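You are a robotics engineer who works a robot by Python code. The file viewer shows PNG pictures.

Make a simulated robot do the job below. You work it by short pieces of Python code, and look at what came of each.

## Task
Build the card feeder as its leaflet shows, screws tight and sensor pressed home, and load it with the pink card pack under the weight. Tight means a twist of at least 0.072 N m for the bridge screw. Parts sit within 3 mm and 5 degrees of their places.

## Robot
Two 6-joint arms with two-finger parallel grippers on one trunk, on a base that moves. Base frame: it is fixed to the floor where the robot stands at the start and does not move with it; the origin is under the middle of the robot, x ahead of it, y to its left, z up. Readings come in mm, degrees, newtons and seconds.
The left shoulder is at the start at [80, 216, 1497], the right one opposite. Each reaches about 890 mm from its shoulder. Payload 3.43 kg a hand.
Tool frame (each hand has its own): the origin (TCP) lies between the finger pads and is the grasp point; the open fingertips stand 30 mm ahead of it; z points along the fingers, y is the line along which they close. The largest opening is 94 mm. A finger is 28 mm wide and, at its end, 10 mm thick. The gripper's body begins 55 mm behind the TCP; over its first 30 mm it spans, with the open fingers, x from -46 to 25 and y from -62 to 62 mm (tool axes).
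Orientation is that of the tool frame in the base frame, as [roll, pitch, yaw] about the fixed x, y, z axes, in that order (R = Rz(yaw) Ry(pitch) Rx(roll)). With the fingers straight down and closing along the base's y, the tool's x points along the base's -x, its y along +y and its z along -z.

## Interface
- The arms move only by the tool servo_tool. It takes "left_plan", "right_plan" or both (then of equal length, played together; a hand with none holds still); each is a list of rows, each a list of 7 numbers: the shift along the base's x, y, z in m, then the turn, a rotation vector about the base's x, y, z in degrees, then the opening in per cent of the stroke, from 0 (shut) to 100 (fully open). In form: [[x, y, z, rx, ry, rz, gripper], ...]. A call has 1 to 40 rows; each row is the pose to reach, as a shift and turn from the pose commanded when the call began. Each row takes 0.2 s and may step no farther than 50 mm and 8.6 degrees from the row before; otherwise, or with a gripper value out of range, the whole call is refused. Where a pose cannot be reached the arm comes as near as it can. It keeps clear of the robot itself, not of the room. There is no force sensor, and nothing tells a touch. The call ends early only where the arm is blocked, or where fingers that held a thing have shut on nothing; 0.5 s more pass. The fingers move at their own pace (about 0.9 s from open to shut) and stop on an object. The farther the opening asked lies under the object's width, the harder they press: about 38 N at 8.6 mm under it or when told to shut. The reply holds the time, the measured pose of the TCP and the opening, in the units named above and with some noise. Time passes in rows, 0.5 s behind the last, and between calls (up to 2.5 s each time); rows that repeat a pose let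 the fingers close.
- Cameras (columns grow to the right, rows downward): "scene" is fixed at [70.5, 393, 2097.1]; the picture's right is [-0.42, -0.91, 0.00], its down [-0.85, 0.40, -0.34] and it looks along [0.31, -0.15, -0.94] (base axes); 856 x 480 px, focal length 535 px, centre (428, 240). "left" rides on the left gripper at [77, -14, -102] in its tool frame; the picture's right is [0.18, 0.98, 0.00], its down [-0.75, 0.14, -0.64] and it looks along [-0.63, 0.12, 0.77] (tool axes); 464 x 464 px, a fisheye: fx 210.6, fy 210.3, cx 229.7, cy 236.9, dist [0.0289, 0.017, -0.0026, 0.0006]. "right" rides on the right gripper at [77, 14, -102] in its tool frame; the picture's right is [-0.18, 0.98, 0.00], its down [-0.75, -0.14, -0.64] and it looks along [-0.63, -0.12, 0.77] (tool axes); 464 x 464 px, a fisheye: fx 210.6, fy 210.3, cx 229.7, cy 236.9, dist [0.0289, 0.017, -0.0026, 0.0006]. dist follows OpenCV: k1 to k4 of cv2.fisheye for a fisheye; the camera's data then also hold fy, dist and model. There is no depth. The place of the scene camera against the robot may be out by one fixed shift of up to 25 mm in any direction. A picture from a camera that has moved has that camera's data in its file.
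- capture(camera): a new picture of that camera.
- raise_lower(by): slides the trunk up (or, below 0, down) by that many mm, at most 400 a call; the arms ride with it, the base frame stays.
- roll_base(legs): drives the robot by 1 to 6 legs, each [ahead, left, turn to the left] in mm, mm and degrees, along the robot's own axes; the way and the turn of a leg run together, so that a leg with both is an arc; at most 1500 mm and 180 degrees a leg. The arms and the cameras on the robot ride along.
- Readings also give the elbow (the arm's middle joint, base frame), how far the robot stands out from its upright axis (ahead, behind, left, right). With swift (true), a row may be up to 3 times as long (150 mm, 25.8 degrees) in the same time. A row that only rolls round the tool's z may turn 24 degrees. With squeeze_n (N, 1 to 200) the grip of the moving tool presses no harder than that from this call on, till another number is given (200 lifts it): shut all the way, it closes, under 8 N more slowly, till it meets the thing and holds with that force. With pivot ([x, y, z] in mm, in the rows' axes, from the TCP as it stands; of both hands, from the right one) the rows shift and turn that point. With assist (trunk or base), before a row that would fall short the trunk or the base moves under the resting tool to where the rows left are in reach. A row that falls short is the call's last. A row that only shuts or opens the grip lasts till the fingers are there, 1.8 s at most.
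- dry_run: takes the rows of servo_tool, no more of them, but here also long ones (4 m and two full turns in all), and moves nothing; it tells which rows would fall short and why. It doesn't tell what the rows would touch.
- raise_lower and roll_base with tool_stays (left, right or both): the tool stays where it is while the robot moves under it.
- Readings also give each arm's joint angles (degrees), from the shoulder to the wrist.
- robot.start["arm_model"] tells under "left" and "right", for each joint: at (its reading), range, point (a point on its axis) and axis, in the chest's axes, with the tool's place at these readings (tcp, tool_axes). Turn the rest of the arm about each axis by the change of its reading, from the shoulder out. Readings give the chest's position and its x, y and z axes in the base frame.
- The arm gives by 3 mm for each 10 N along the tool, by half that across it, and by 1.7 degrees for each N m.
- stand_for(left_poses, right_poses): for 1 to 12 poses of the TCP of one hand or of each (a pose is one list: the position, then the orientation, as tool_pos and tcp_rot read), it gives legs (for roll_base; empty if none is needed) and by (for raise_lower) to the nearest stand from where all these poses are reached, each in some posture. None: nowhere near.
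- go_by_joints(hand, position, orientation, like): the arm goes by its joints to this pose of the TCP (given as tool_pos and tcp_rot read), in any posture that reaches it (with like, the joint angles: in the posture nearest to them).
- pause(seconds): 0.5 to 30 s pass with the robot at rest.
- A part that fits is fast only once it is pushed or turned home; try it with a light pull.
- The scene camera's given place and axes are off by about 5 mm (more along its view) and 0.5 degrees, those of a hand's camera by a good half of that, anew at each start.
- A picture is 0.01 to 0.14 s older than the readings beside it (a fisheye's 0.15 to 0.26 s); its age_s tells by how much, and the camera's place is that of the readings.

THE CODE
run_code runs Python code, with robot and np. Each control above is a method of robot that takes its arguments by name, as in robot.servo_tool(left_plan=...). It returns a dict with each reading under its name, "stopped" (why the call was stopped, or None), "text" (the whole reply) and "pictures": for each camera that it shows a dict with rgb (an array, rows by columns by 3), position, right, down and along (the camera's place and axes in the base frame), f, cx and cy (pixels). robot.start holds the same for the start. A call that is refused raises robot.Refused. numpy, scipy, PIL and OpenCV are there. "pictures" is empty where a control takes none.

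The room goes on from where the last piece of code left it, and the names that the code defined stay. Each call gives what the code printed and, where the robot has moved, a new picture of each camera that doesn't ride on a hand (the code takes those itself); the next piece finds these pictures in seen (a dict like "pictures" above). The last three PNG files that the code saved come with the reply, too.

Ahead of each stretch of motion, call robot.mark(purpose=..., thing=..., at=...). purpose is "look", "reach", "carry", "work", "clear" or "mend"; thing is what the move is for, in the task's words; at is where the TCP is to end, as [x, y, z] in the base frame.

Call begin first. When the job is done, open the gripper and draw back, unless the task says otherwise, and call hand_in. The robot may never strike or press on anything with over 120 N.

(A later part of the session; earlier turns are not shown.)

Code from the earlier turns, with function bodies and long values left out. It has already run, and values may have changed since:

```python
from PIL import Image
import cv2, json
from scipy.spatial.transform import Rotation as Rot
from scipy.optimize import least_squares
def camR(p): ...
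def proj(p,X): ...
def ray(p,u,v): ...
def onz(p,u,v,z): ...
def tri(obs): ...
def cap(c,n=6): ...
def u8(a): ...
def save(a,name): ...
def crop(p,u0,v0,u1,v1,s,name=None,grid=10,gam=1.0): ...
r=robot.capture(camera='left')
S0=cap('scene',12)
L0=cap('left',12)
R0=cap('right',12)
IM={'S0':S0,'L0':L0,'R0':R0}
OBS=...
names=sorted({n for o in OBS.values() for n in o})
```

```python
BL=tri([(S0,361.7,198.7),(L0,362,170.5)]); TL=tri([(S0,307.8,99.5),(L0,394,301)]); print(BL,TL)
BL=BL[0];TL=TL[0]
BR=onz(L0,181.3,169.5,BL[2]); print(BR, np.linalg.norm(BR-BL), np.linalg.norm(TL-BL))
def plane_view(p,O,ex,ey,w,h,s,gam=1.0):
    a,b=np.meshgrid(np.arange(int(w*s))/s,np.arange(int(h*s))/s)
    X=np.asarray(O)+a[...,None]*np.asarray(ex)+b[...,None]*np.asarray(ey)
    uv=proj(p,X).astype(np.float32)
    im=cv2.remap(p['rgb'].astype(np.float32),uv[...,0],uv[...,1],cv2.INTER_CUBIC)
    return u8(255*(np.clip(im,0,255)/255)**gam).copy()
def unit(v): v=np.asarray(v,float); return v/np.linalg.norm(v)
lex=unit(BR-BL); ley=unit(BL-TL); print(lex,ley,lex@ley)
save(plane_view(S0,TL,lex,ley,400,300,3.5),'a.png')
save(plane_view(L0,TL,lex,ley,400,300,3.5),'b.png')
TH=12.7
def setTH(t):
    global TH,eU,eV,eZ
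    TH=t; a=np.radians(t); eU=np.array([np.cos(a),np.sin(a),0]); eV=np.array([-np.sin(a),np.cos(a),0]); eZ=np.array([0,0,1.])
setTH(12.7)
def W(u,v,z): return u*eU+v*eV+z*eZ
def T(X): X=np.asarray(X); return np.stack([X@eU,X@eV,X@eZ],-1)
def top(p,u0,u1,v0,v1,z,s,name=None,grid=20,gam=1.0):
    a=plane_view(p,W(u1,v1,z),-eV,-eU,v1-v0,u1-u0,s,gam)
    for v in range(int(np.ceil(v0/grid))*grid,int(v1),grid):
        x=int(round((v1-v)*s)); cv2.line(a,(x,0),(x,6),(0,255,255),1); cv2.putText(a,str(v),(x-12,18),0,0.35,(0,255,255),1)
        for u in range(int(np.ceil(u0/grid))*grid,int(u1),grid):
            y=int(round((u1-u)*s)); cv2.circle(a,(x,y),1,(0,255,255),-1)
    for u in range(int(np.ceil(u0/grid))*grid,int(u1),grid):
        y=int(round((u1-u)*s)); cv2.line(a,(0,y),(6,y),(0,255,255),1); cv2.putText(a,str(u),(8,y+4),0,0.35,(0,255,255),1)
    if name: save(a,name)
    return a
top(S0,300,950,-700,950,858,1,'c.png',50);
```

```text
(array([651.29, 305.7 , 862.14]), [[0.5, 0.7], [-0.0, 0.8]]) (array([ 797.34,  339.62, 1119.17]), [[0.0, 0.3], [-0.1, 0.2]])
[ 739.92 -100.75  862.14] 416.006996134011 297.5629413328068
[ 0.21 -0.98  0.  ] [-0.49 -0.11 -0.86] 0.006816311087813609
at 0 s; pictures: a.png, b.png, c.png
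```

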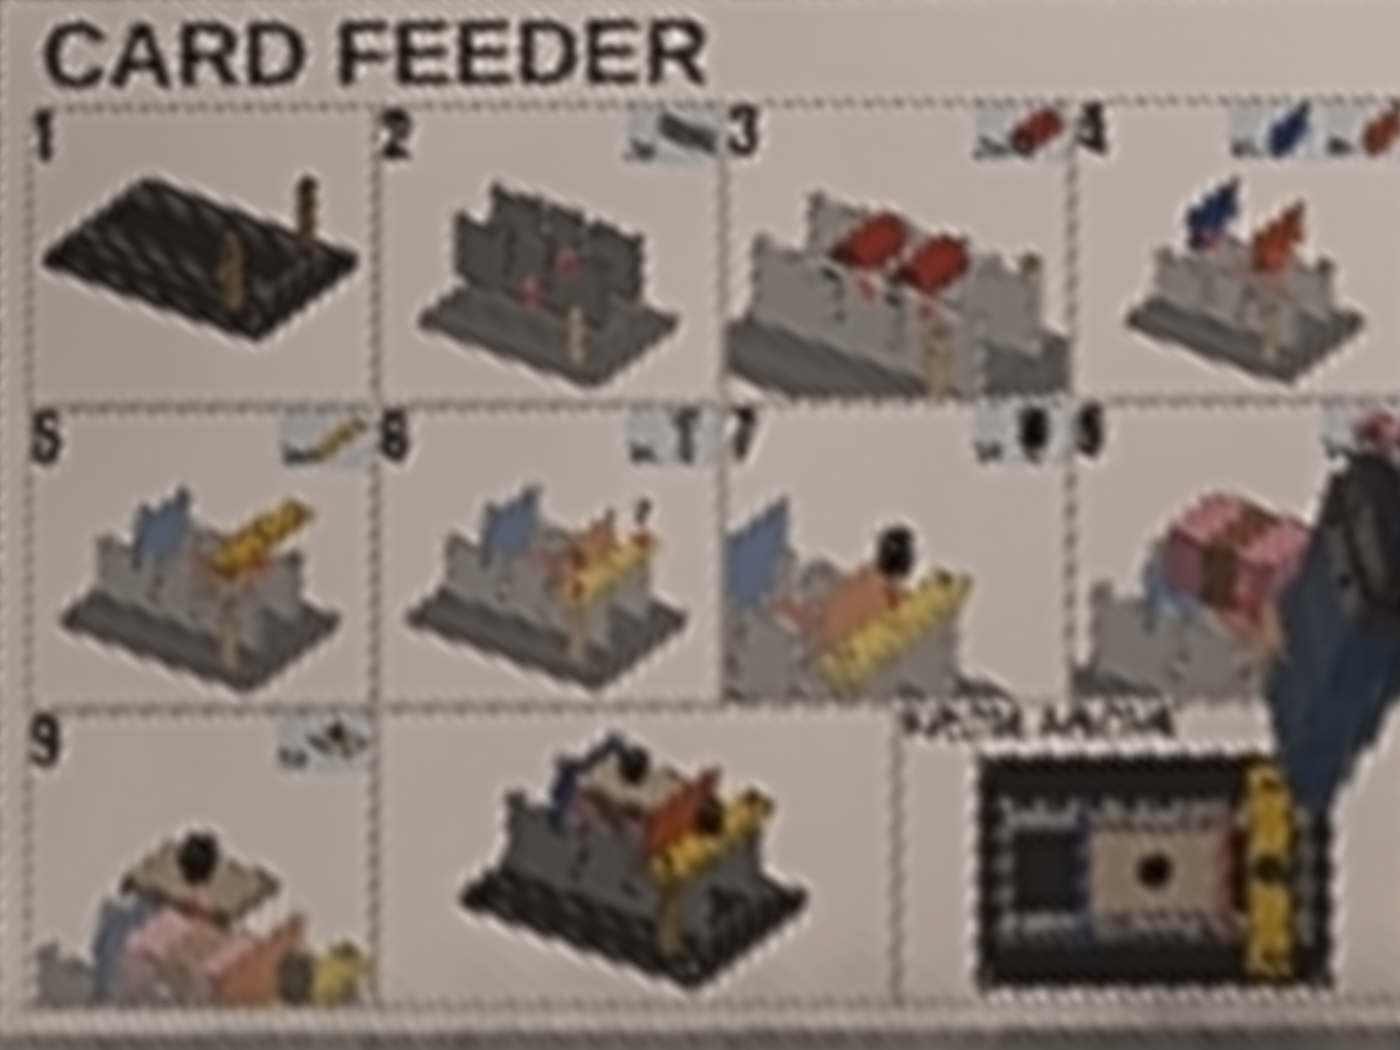

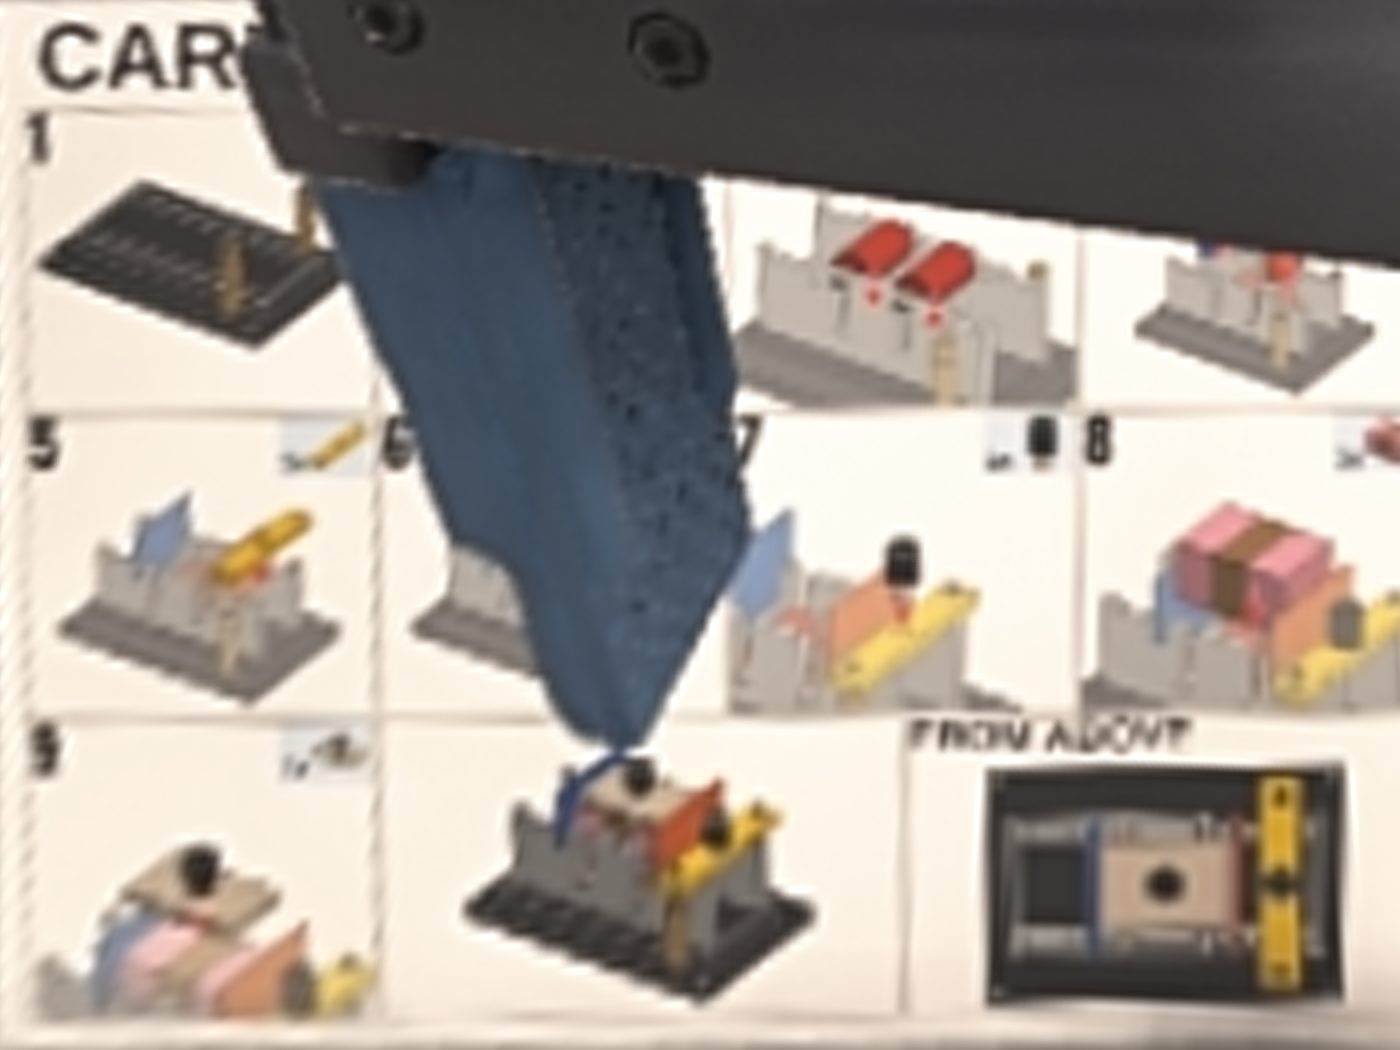

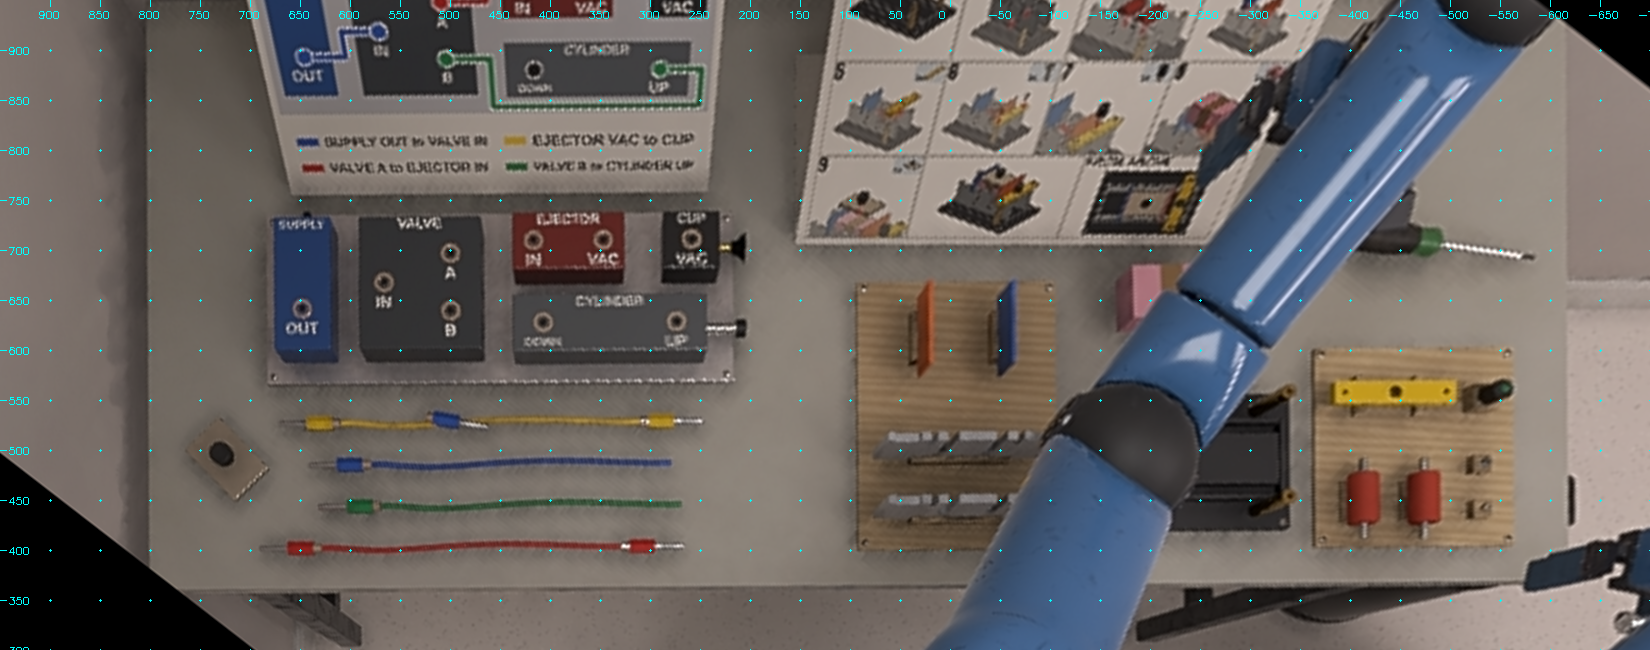

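```python
AM=robot.start['arm_model']
def fk(h,q,chest=(0.5,0,1496.7),cR=np.eye(3),full=False):
    m=AM[h]; R=np.eye(3); t=np.zeros(3); pts=[]
    for i in range(7):
        ax=np.array(m['axis'][i]); p=np.array(m['point'][i]); pts.append(cR@(R@p+t)+chest)
        if np.linalg.norm(ax)<.5: continue
        Ri=Rot.from_rotvec(unit(ax)*np.radians(q[i]-m['at'][i])).as_matrix()
        t=R@(p-Ri@p)+t; R=R@Ri
    P=cR@(R@np.array(m['tcp'])+t)+chest; RR=cR@R@np.array(m['tool_axes']).T
    return (P,RR,np.array(pts)) if full else (P,RR)
def ik(h,P,R,q0=None,chest=(0.5,0,1496.7),cR=np.eye(3)):
    m=AM[h]; idx=[0,1,3,4,5,6]; rg=np.array(m['range'])[idx]
    q0=np.array(m['at'] if q0 is None else q0,float)
    def f(x):
        q=np.zeros(7); q[idx]=x; p,r=fk(h,q,np.array(chest),cR)
        return np.r_[p-P,np.degrees(Rot.from_matrix(r@R.T).as_rotvec())*4]
    s=least_squares(f,np.clip(q0[idx],rg[:,0]+.01,rg[:,1]-.01),bounds=(rg[:,0],rg[:,1]))
    q=np.zeros(7); q[idx]=s.x
    return q,np.linalg.norm(s.fun)
def Rdown(yaw_t):
    # tool x points along table-frame direction yaw_t (0 = away, 90 = left, 180 = toward robot)
    return Rot.from_euler('xyz',[180,0,yaw_t+TH],degrees=True).as_matrix()
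for dz in [0,-80,-140]:
    ch=(0.5,0,1496.7+dz); print('dz',dz)
    for h,n,uvz,y in [('left','wall',(430,0,930),90),('left','wallup',(430,0,1030),90),('left','wallR',(430,0,1030),270),('left','groove',(515,-235,930),90),('left','grooveR',(515,-235,930),270),('left','plate',(610,-45,930),180),('left','orange',(483,-278,950),180),('left','post',(533,-301,960),180),('left','driver',(533,-301,1100),180),('left','weight',(495,722,900),180),
                      ('right','bridge',(547,-422,915),270),('right','sens',(543,-512,930),180),('right','driver',(690,-420,890),270),('right','drv2',(433,-301,1130),180),('right','pack',(635,-195,900),270)]:
        q,e=ik(h,W(*uvz),Rdown(y),chest=ch); print(' ',h,n,q.round(0),round(e,1))
top(L0,380,700,-130,110,920,4,'a.png',10)
top(L0,400,570,-350,-120,868,6,'b.png',10,0.7)
crop(L0,70,160,380,330,5,'c.png',10,0.7);
```

```text
dz 0
  left wall [-20.   1.   0.  96.   0. -97. -58.] 0.0
  left wallup [ -20.    3.    0.  111.    0. -115.  -58.] 0.0
  left wallR [ -20.    3.    0.  111.    0. -115.  122.] 0.0
  left groove [-35.  48.   0.  20.   0. -69. -42.] 0.0
  left grooveR [-35.  48.   0.  20.   0. -69. 138.] 0.0
  left plate [-13.  33.   0.  49.   0. -82.  26.] 0.0
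  left orange [-40.  51.   0.  19.   0. -70.  53.] 0.0
  left post [-38.  56.   0.  12.   0. -64.  50.] 29.3
  left driver [-38.  56.   0.  37.   0. -93.  50.] 0.0
  left weight [ 68.  52.   0.  12.  -0. -56. -55.] 57.5
  right bridge [   8.   38.    0.   37.    0.  -76. -111.] 0.0
  right sens [ 16.  52.   0.  12.  -0. -64. -29.] 3.6
  right driver [   4.   52.    0.   12.    0.  -52. -106.] 91.2
  right drv2 [  -2.   10.    0.  115.    0. -115.  -10.] 52.7
  right pack [-16.  51.   0.  12.   0. -59. -87.] 29.9
dz -80
  left wall [ -20.    2.    0.  109.    0. -111.  -58.] 0.0
  left wallup [ -20.    2.    0.  123.    0. -115.  -58.] 46.8
  left wallR [ -20.    2.    0.  123.    0. -115.  122.] 46.8
  left groove [-35.  40.   0.  52.   0. -92. -42.] 0.0
  left grooveR [-35.  40.   0.  52.   0. -92. 138.] 0.0
  left plate [-13.  31.   0.  67.   0. -98.  26.] 0.0
  left orange [-40.  42.   0.  51.   0. -93.  53.] 0.0
  left post [-38.  63.   0.  12.   0. -75.  50.] 3.0
  left driver [ -38.   57.    0.   49.    0. -106.   50.] 0.0
  left weight [ 68.  58.   0.  12.  -0. -66. -55.] 25.6
  right bridge [   8.   34.    0.   60.    0.  -94. -111.] 0.0
  right sens [ 16.  42.   0.  49.  -0. -90. -29.] 0.0
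  right driver [   4.   58.    0.   12.    0.  -62. -106.] 58.9
  right drv2 [  -2.   11.    0.  124.    0. -115.  -10.] 99.2
  right pack [-16.  52.   0.  24.   0. -75. -87.] 0.0
dz -140
  left wall [ -20.    2.    0.  117.    0. -115.  -58.] 22.9
  left wallup [ -20.    1.    0.  130.    0. -115.  -58.] 82.1
  left wallR [ -20.    1.    0.  130.    0. -115.  122.] 82.1
  left groove [ -35.   40.    0.   63.    0. -103.  -42.] 0.0
  left grooveR [ -35.   40.    0.   63.    0. -103.  138.] 0.0
  left plate [ -13.   33.    0.   76.    0. -108.   26.] 0.0
  left orange [ -40.   43.    0.   61.    0. -104.   53.] 0.0
  left post [-38.  56.   0.  37.   0. -93.  50.] 0.0
  left driver [ -38.   61.    0.   53.    0. -114.   50.] 0.0
  left weight [ 68.  63.   0.  12.  -0. -74. -55.] 6.7
  right bridge [   8.   34.    0.   70.    0. -104. -111.] 0.0
  right sens [  16.   41.    0.   60.   -0. -101.  -29.] 0.0
  right driver [   4.   63.    0.   12.    0.  -69. -106.] 39.5
  right drv2 [  -2.   13.    0.  129.    0. -115.  -10.] 133.0
  right pack [-16.  46.   0.  46.   0. -92. -87.] 0.0
at 0 s; pictures: a.png, b.png, c.png
```

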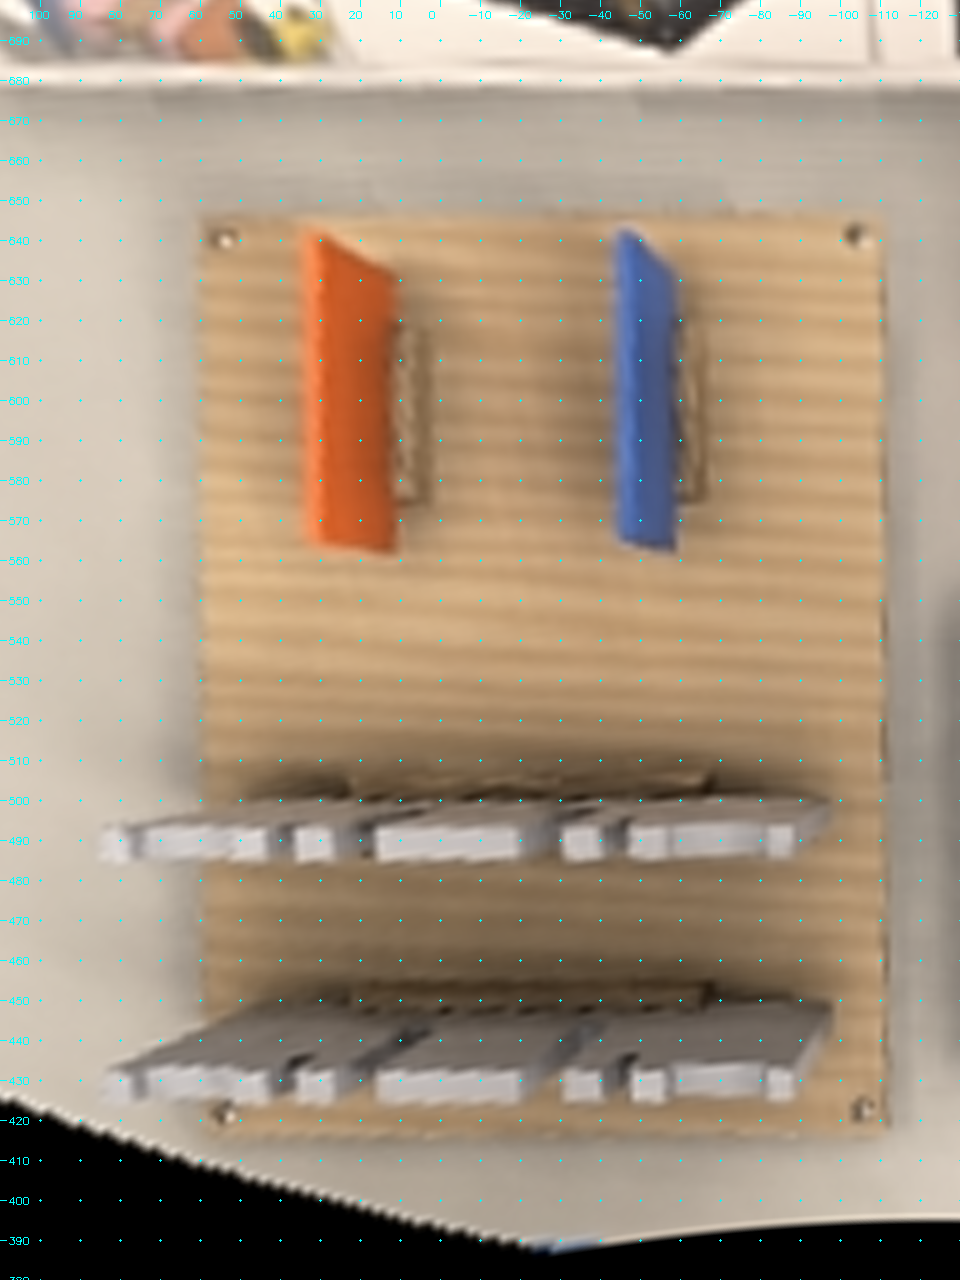

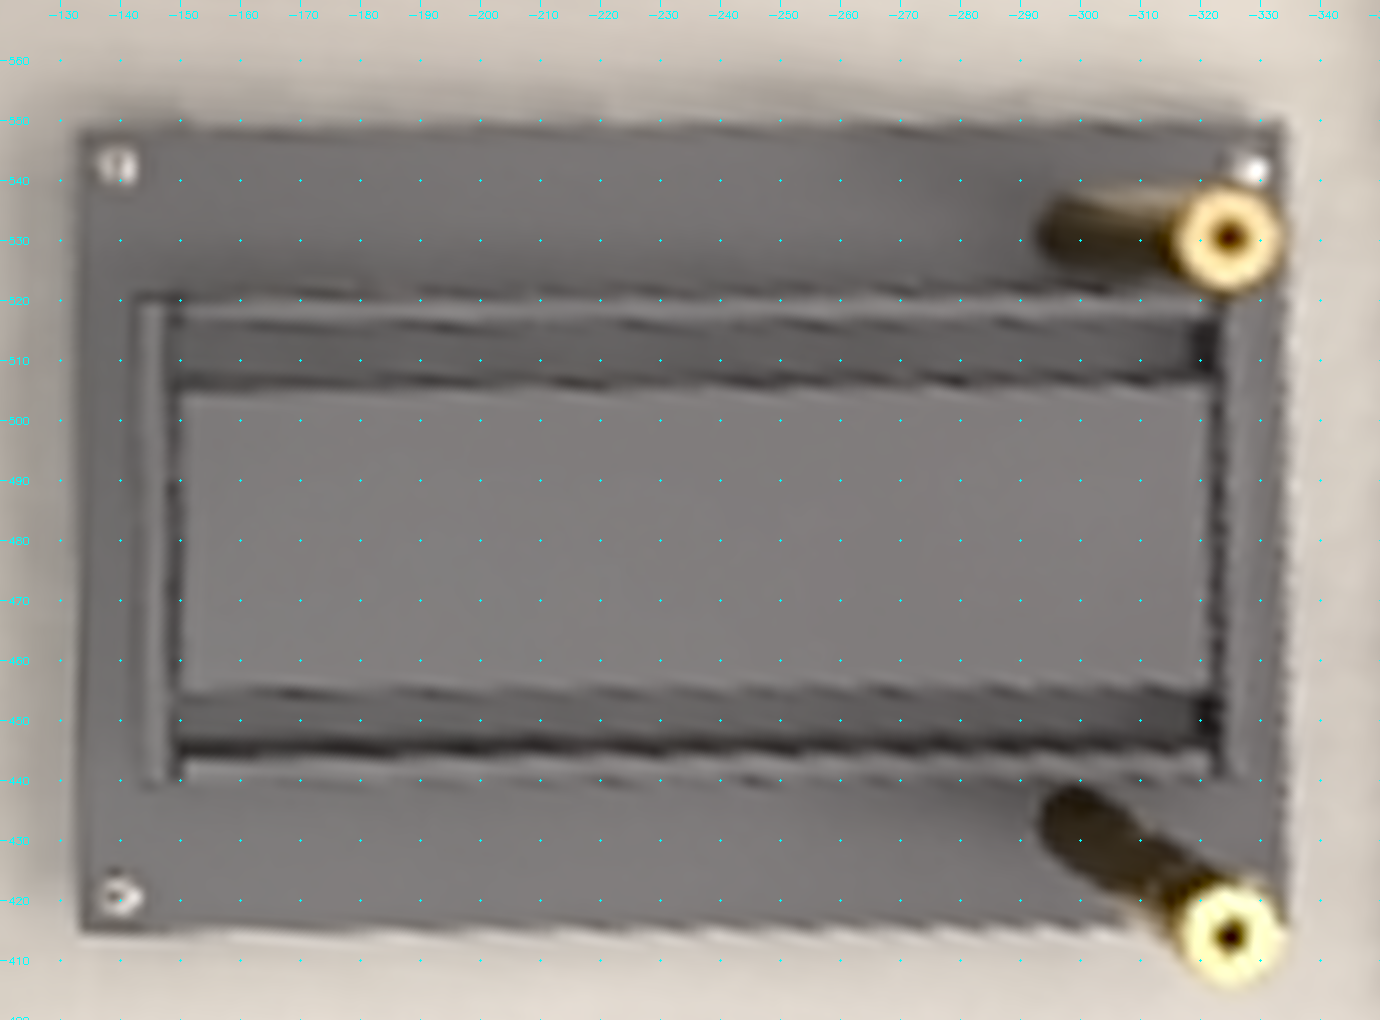

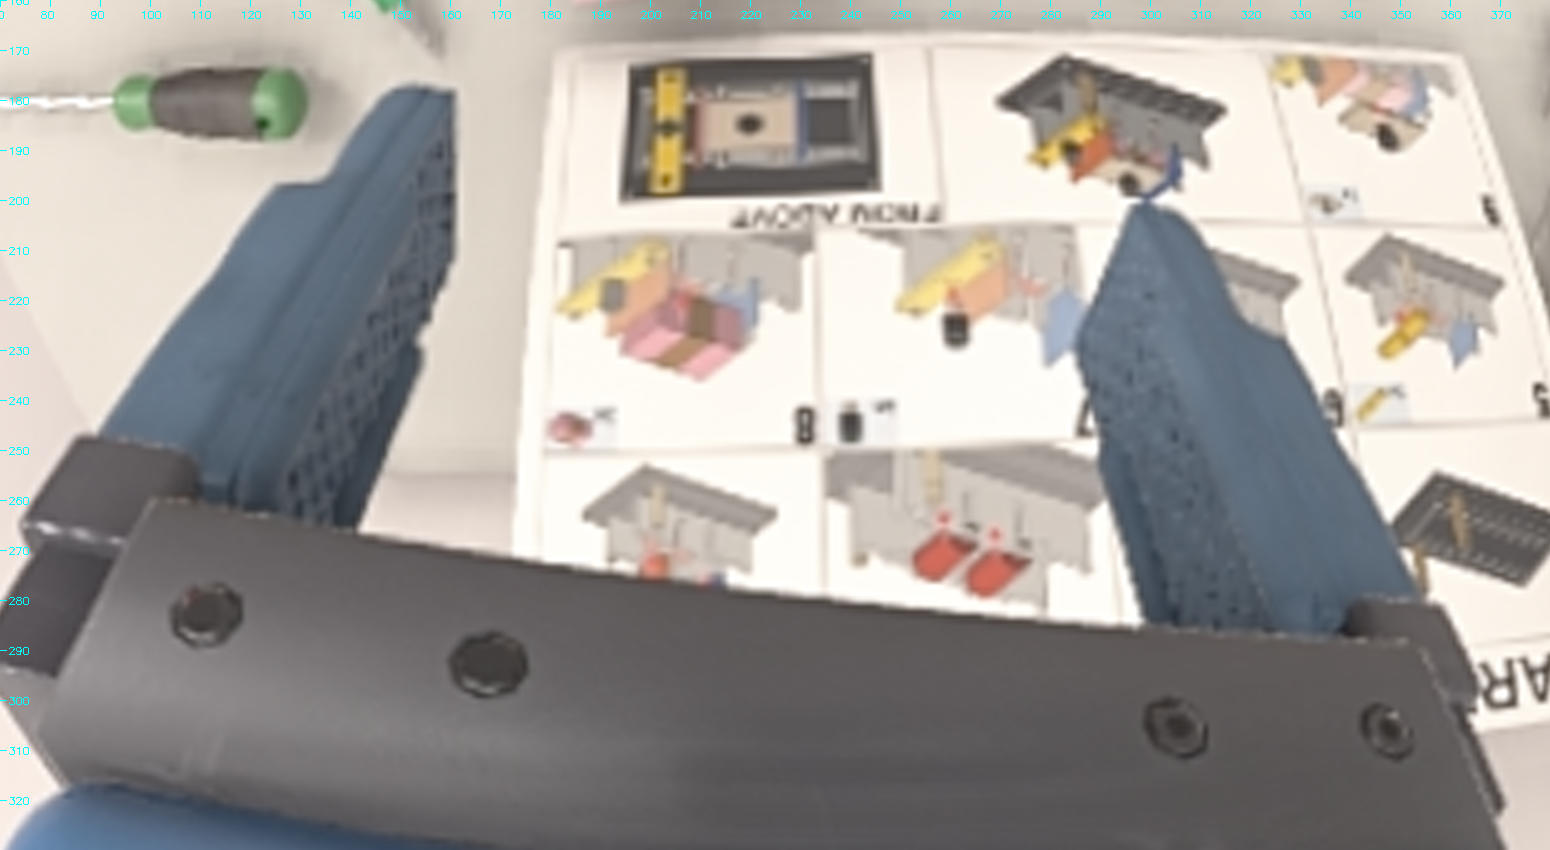

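```python
def Rm(e): return Rot.from_euler('xyz',e,degrees=True).as_matrix()
CMD={'left':[np.array([635.5,-14.6,1183.5]),Rm([180,0,180]),100.],'right':[np.array([446.6,-455.2,999.7]),Rm([180,0,180]),100.]}
LAST=robot.start; LOG=[]
def pct(mm): return float(np.clip(mm/94*100,0,100))
def rv(R): return np.degrees(Rot.from_matrix(R).as_rotvec())
def dense(h,wps,blend=25):
    # wps: list of (P,R,gap_mm or None); returns dense samples with rounded corners
    P=[CMD[h][0]];Rs=[CMD[h][1]];G=[CMD[h][2]]
    for w in wps:
        P.append(np.array(w[0],float) if w[0] is not None else P[-1]); Rs.append(w[1] if w[1] is not None else Rs[-1]); G.append(pct(w[2]) if len(w)>2 and w[2] is not None else G[-1])
    n=len(P)-1
    def at(s):
        i=min(int(s),n-1); f=s-i
        return P[i]+(P[i+1]-P[i])*f, Rot.from_rotvec(np.radians(rv(Rs[i+1]@Rs[i].T))*f).as_matrix()@Rs[i], G[i]+(G[i+1]-G[i])*f
    ss=np.linspace(0,n,200*n+1); out=[list(at(s)) for s in ss]
    for i in range(1,n):
        l0=np.linalg.norm(P[i]-P[i-1]); l1=np.linalg.norm(P[i+1]-P[i])
        if min(l0,l1)<1 or blend<=0: continue
        b=min(blend,l0/2,l1/2); s0=i-b/l0; s1=i+b/l1; A=at(s0)[0]; B=at(s1)[0]
        for k,s in enumerate(ss):
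            if s0<s<s1:
                t=0.5*(s-s0)/(i-s0) if s<i else 0.5+0.5*(s-i)/(s1-i)
                out[k][0]=(1-t)**2*A+2*t*(1-t)*P[i]+t*t*B
    return out
def timing(D,v,w):
    c=[0]
    for a,b in zip(D[:-1],D[1:]):
        c.append(c[-1]+max(np.linalg.norm(b[0]-a[0])/v,np.linalg.norm(rv(b[1]@a[1].T))/w,1e-6))
    return np.array(c)
def sample(D,c,N):
    wts=np.ones(N)
    if N>=5: wts[:2]=[.4,.8]; wts[-2:]=[.7,.3]
    elif N>=3: wts[0]=.6; wts[-1]=.5
    t=np.cumsum(wts)/wts.sum()*c[-1]; out=[]
    for x in t:
        k=min(np.searchsorted(c,x),len(c)-1); k=max(k,1); f=np.clip((x-c[k-1])/(c[k]-c[k-1]),0,1); a,b=D[k-1],D[k]
        out.append((a[0]+(b[0]-a[0])*f,Rot.from_rotvec(np.radians(rv(b[1]@a[1].T))*f).as_matrix()@a[1],a[2]+(b[2]-a[2])*f))
    return out
def rows_of(h,poses):
    return [[*((p-CMD[h][0])/1000).tolist(),*rv(R@CMD[h][1].T).tolist(),float(np.clip(g,0,100))] for p,R,g in poses]
def plan(left=None,right=None,v=40,w=8,blend=25):
    Ds={h:dense(h,x,blend) for h,x in [('left',left),('right',right)] if x}
    cs={h:timing(D,v,w) for h,D in Ds.items()}
    m=max(c[-1] for c in cs.values())
    N=int(np.ceil(m)) if m<=1 else (3 if m<=2.1 else (4 if m<=3.1 else int(np.ceil(m+1.8))))
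    return {h:sample(Ds[h],cs[h],max(N,1)) for h in Ds}
def status(r=None,hs=('left','right')):
    r=r or LAST
    for h in hs:
        p=np.array(r[h+'_tool_pos']); R=Rm(r[h+'_tcp_rot'])
        print(h,'uvz',T(p),'err',T(p-CMD[h][0]),'rot err',T(rv(R@CMD[h][1].T)),'gap',r[h+'_finger_gap'],'q',r[h+'_joint angles'])
    print('t',r['t'],'chest',r['chest position'],'stopped',r['stopped'])
def run(pl,quiet=False,**kw):
    global LAST
    N=len(next(iter(pl.values())))
    for i in range(0,N,40):
        r=robot.servo_tool(**{h+'_plan':rows_of(h,ps[i:i+40]) for h,ps in pl.items()},**kw); LAST=r
        for h,ps in pl.items(): CMD[h]=list(ps[min(i+40,N)-1])
        LOG.append(({h:list(CMD[h]) for h in CMD},{k:v for k,v in r.items() if k!='pictures'}))
        if r['stopped']:
            print('STOPPED',r['text']); status(r,list(pl)); raise RuntimeError('stopped')
    if not quiet: status(r,list(pl))
    return r
def check(pl,chest=None):
    for h,ps in pl.items():
        q=np.array(LAST[h+'_joint angles']); worst=0; Q=[]
        for p,R,g in ps:
            q,e=ik(h,p,R,q,chest=LAST['chest position'] if chest is None else chest); worst=max(worst,e); Q.append(q)
        Q=np.array(Q); print(h,len(ps),'rows; worst',round(worst,1),'qmin',Q.min(0).round(0),'qmax',Q.max(0).round(0))
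def dry(pl):
    r=robot.dry_run(**{h+'_plan':rows_of(h,ps[:40]) for h,ps in pl.items()}); print(r['text'])
def mark(purpose,thing,at): robot.mark(purpose=purpose,thing=thing,at=[float(x) for x in at])
pl=plan(left=[(W(490,-2,1020),Rdown(90),36)])
check(pl); dry(pl)
```

```text
left 12 rows; worst 9.5 qmin [ -22.   11.    0.   68.    0. -115.  -62.] qmax [ -15.   47.    0.  100.    0. -111.   19.]
left hand would fall short: row 2, 3, 4, 5, 6, 7, 8 (row 2: joint 5 at its end (1 is at the shoulder); short by 21.0 mm and 6.0 degrees; another posture of the arm reaches the last pose; with assist the robot looks for a place from which the rows are in reach)
at 0 s; pictures: scene
```

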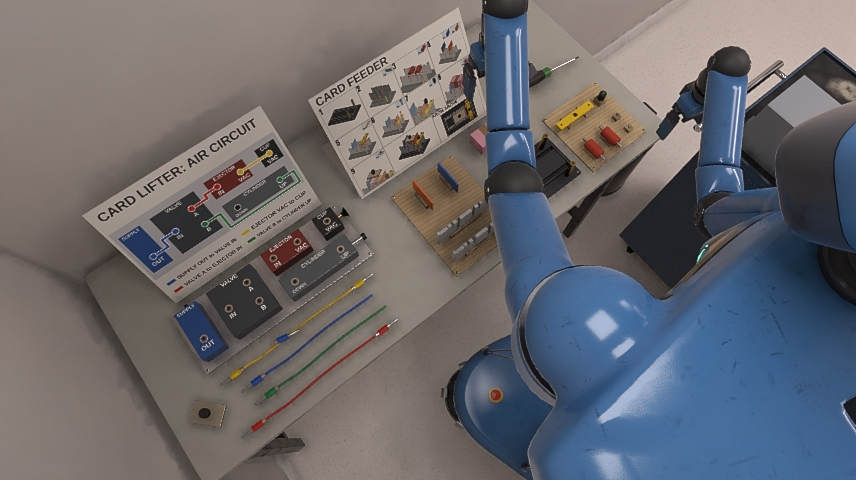

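```python
pl=plan(left=[(W(565,-105,1065),Rdown(148),60)],right=[(W(440,-462,1005),Rdown(180),60)])
check(pl)
d=robot.dry_run(**{h+'_plan':rows_of(h,ps) for h,ps in pl.items()}); print(d['text'])
if 'short' not in d['text']:
    mark('reach','side wall',W(490,-2,935))
    r=run(pl)
    print(r['pictures'].keys())
    IM['L1']=L1=cap('left');IM['R1']=R1=cap('right');IM['S1']=S1=cap('scene')
    print(L1['sd'],L1['position'],R1['position'])
    crop(L1,0,0,464,330,3.5,'a.png',20); crop(R1,0,0,464,330,3.5,'b.png',20)
```

```text
left 6 rows; worst 0.0 qmin [ -22.   31.    0.   68.    0. -115.    2.] qmax [ -21.   47.    0.   78.    0. -108.   21.]
right 6 rows; worst 0.0 qmin [  17.   14.    0.   85.   -0. -106.  -33.] qmax [  32.   19.    0.   92.   -0. -104.  -30.]
every row is in reach
left uvz [ 565.67 -104.93 1066.5 ] err [0.67 0.07 1.5 ] rot err [ 0.03 -0.14  0.  ] gap 58.7 q [-21.4, 31.0, 0.0, 77.7, 0.0, -108.7, 2.2]
right uvz [ 440.58 -463.5  1005.2 ] err [ 0.58 -1.5   0.2 ] rot err [-0.1 -0.   0.1] gap 59.1 q [17.2, 19.4, 0.0, 85.0, 0.0, -104.3, -30.0]
t 2.0 chest [0.7, 0.0, 1496.6] stopped None
dict_keys([])
[0. 0. 0.] [ 497.1   33.  1167.1] [ 452.8 -358.7 1105.3]
at 2 s; pictures: scene, a.png, b.png
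```

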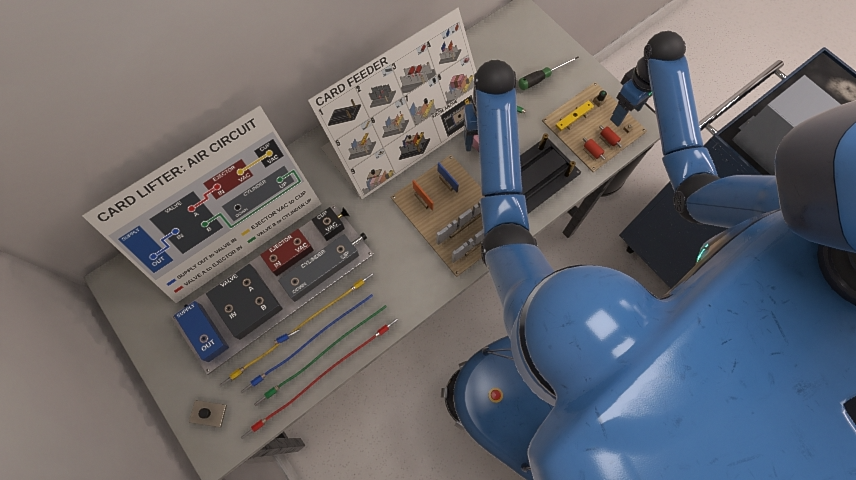

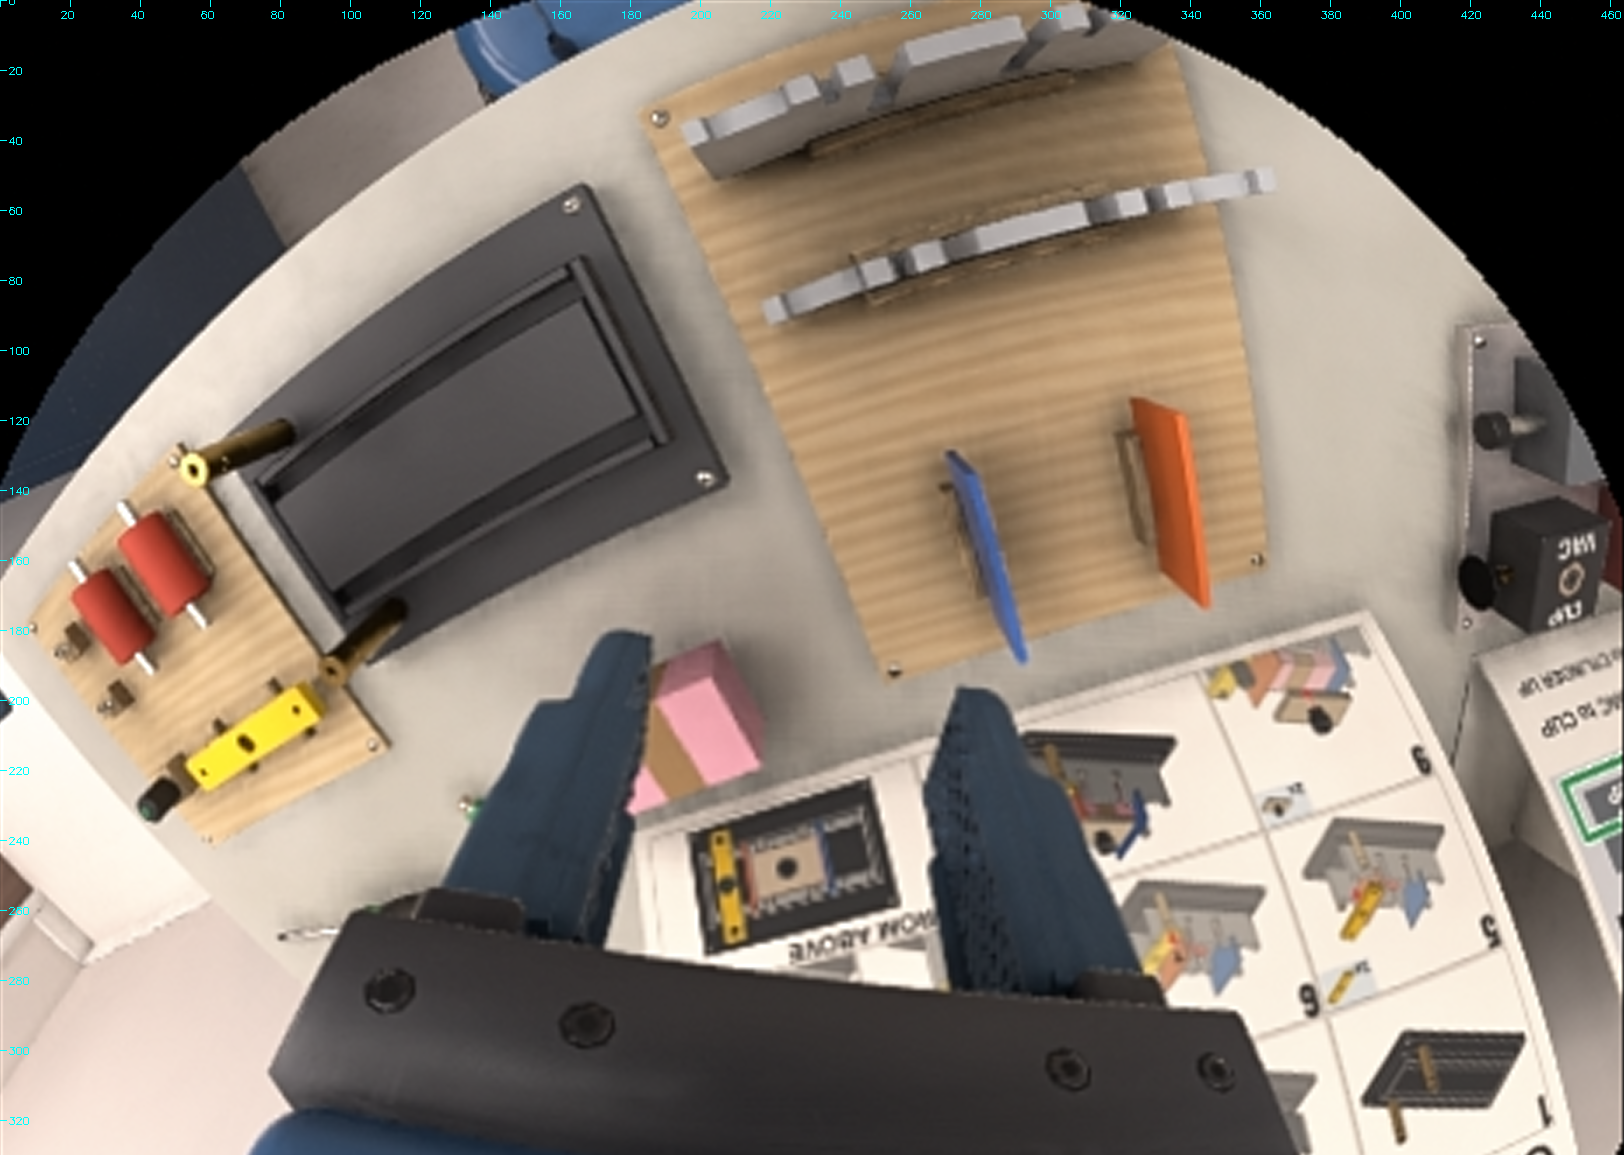

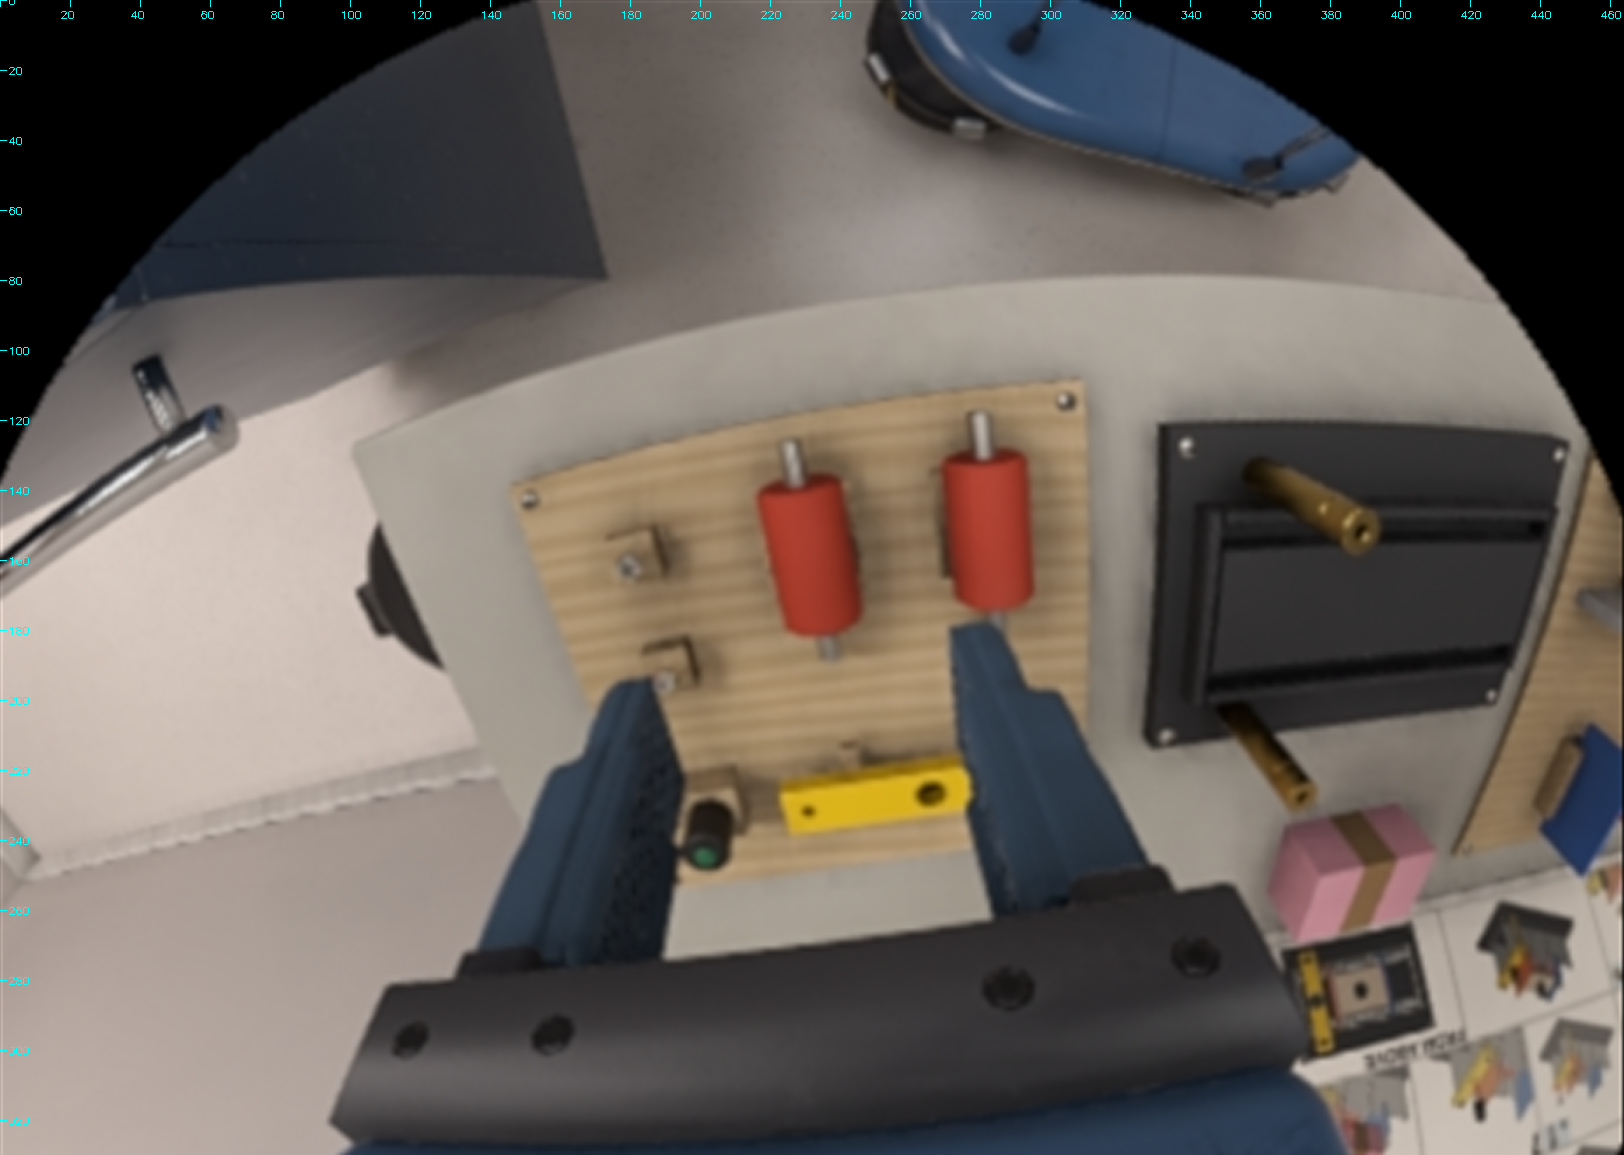

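```python
def camintool(p,P,R): return R.T@(p['position']-P), R.T@camR(p)
print(camintool(L0,np.array([635.5,-14.6,1183.5]),Rm([180,0,180]))[0],camintool(L1,*CMD['left'][:2])[0])
print(camintool(R0,np.array([446.6,-455.2,999.7]),Rm([180,0,180]))[0],camintool(R1,*CMD['right'][:2])[0])
np.set_printoptions(precision=4)
print(camintool(L0,np.zeros(3),Rm([180,0,180]))[1].T,camintool(L1,*CMD['left'][:2])[1].T,sep='\n')
print(camintool(R0,np.zeros(3),Rm([180,0,180]))[1].T,camintool(R1,*CMD['right'][:2])[1].T,sep='\n')
np.set_printoptions(precision=2)
L1['cmd']=list(CMD['left']);R1['cmd']=list(CMD['right'])
a=tri([(L0,271.5,58),(L1,221,88.5)]); b=tri([(L0,366.5,71.2),(L1,362,51.4)])
print(T(a[0]),a[1],T(b[0]),b[1])
c=T((a[0]+b[0])/2)
assert abs(c[2]-925)<12
def snap(h,name,n=6):
    p=cap(h,n); IM[name]=p
    if h!='scene':
        p['cmd']=list(CMD[h]); p['tcp']=np.array(LAST[h+'_tool_pos']); p['R']=Rm(LAST[h+'_tcp_rot']); p['gap']=LAST[h+'_finger_gap']
        print(name,'cam in cmd tool',camintool(p,*CMD[h][:2])[0],'in read tool',camintool(p,p['tcp'],p['R'])[0])
    globals()[name]=p
    return p
pl=plan(left=[(W(c[0],c[1],985),Rdown(90),30)]); check(pl)
run(pl); snap('left','L2'); snap('scene','S2')
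crop(L2,0,0,464,330,3.5,'a.png',20)
save(plane_view(S2,TL,lex,ley,420,300,3.5),'b.png')
```

```text
[  77.6  -14.3 -101.8] [  76.53  -14.92 -102.1 ]
[  77.3   14.1 -100.4] [  77.14   12.53 -100.3 ]
[[ 0.1824  0.9832 -0.0002]
 [-0.7532  0.1396 -0.6428]
 [-0.632   0.1173  0.7661]]
[[ 0.1857  0.9826 -0.0012]
 [-0.7541  0.1418 -0.6413]
 [-0.6299  0.12    0.7673]]
[[-0.1857  0.9826 -0.0014]
 [-0.7535 -0.1433 -0.6417]
 [-0.6307 -0.1181  0.767 ]]
[[-0.1821  0.9833 -0.0004]
 [-0.7534 -0.1398 -0.6425]
 [-0.6318 -0.1167  0.7663]]
[489.64 -85.52 921.73] [[-0.1, -0.2], [0.1, 0.1]] [488.32  83.58 917.18] [[0.1, 0.0], [-0.1, 0.0]]
left 10 rows; worst 0.0 qmin [ -21.    9.    0.   79.    0. -109.  -62.] qmax [ -15.   30.    0.   95.    0. -105.   -1.]
left uvz [488.33  -0.06 985.5 ] err [-0.65  0.91  0.5 ] rot err [-0.2 -0.1  0. ] gap 31.2 q [-15.3, 9.1, 0.0, 95.8, 0.1, -104.7, -62.1]
t 4.5 chest [0.5, 0.1, 1496.7] stopped None
L2 cam in cmd tool [  77.48  -15.17 -101.  ] in read tool [  76.21  -14.35 -100.79]
at 4 s; pictures: scene, a.png, b.png
```

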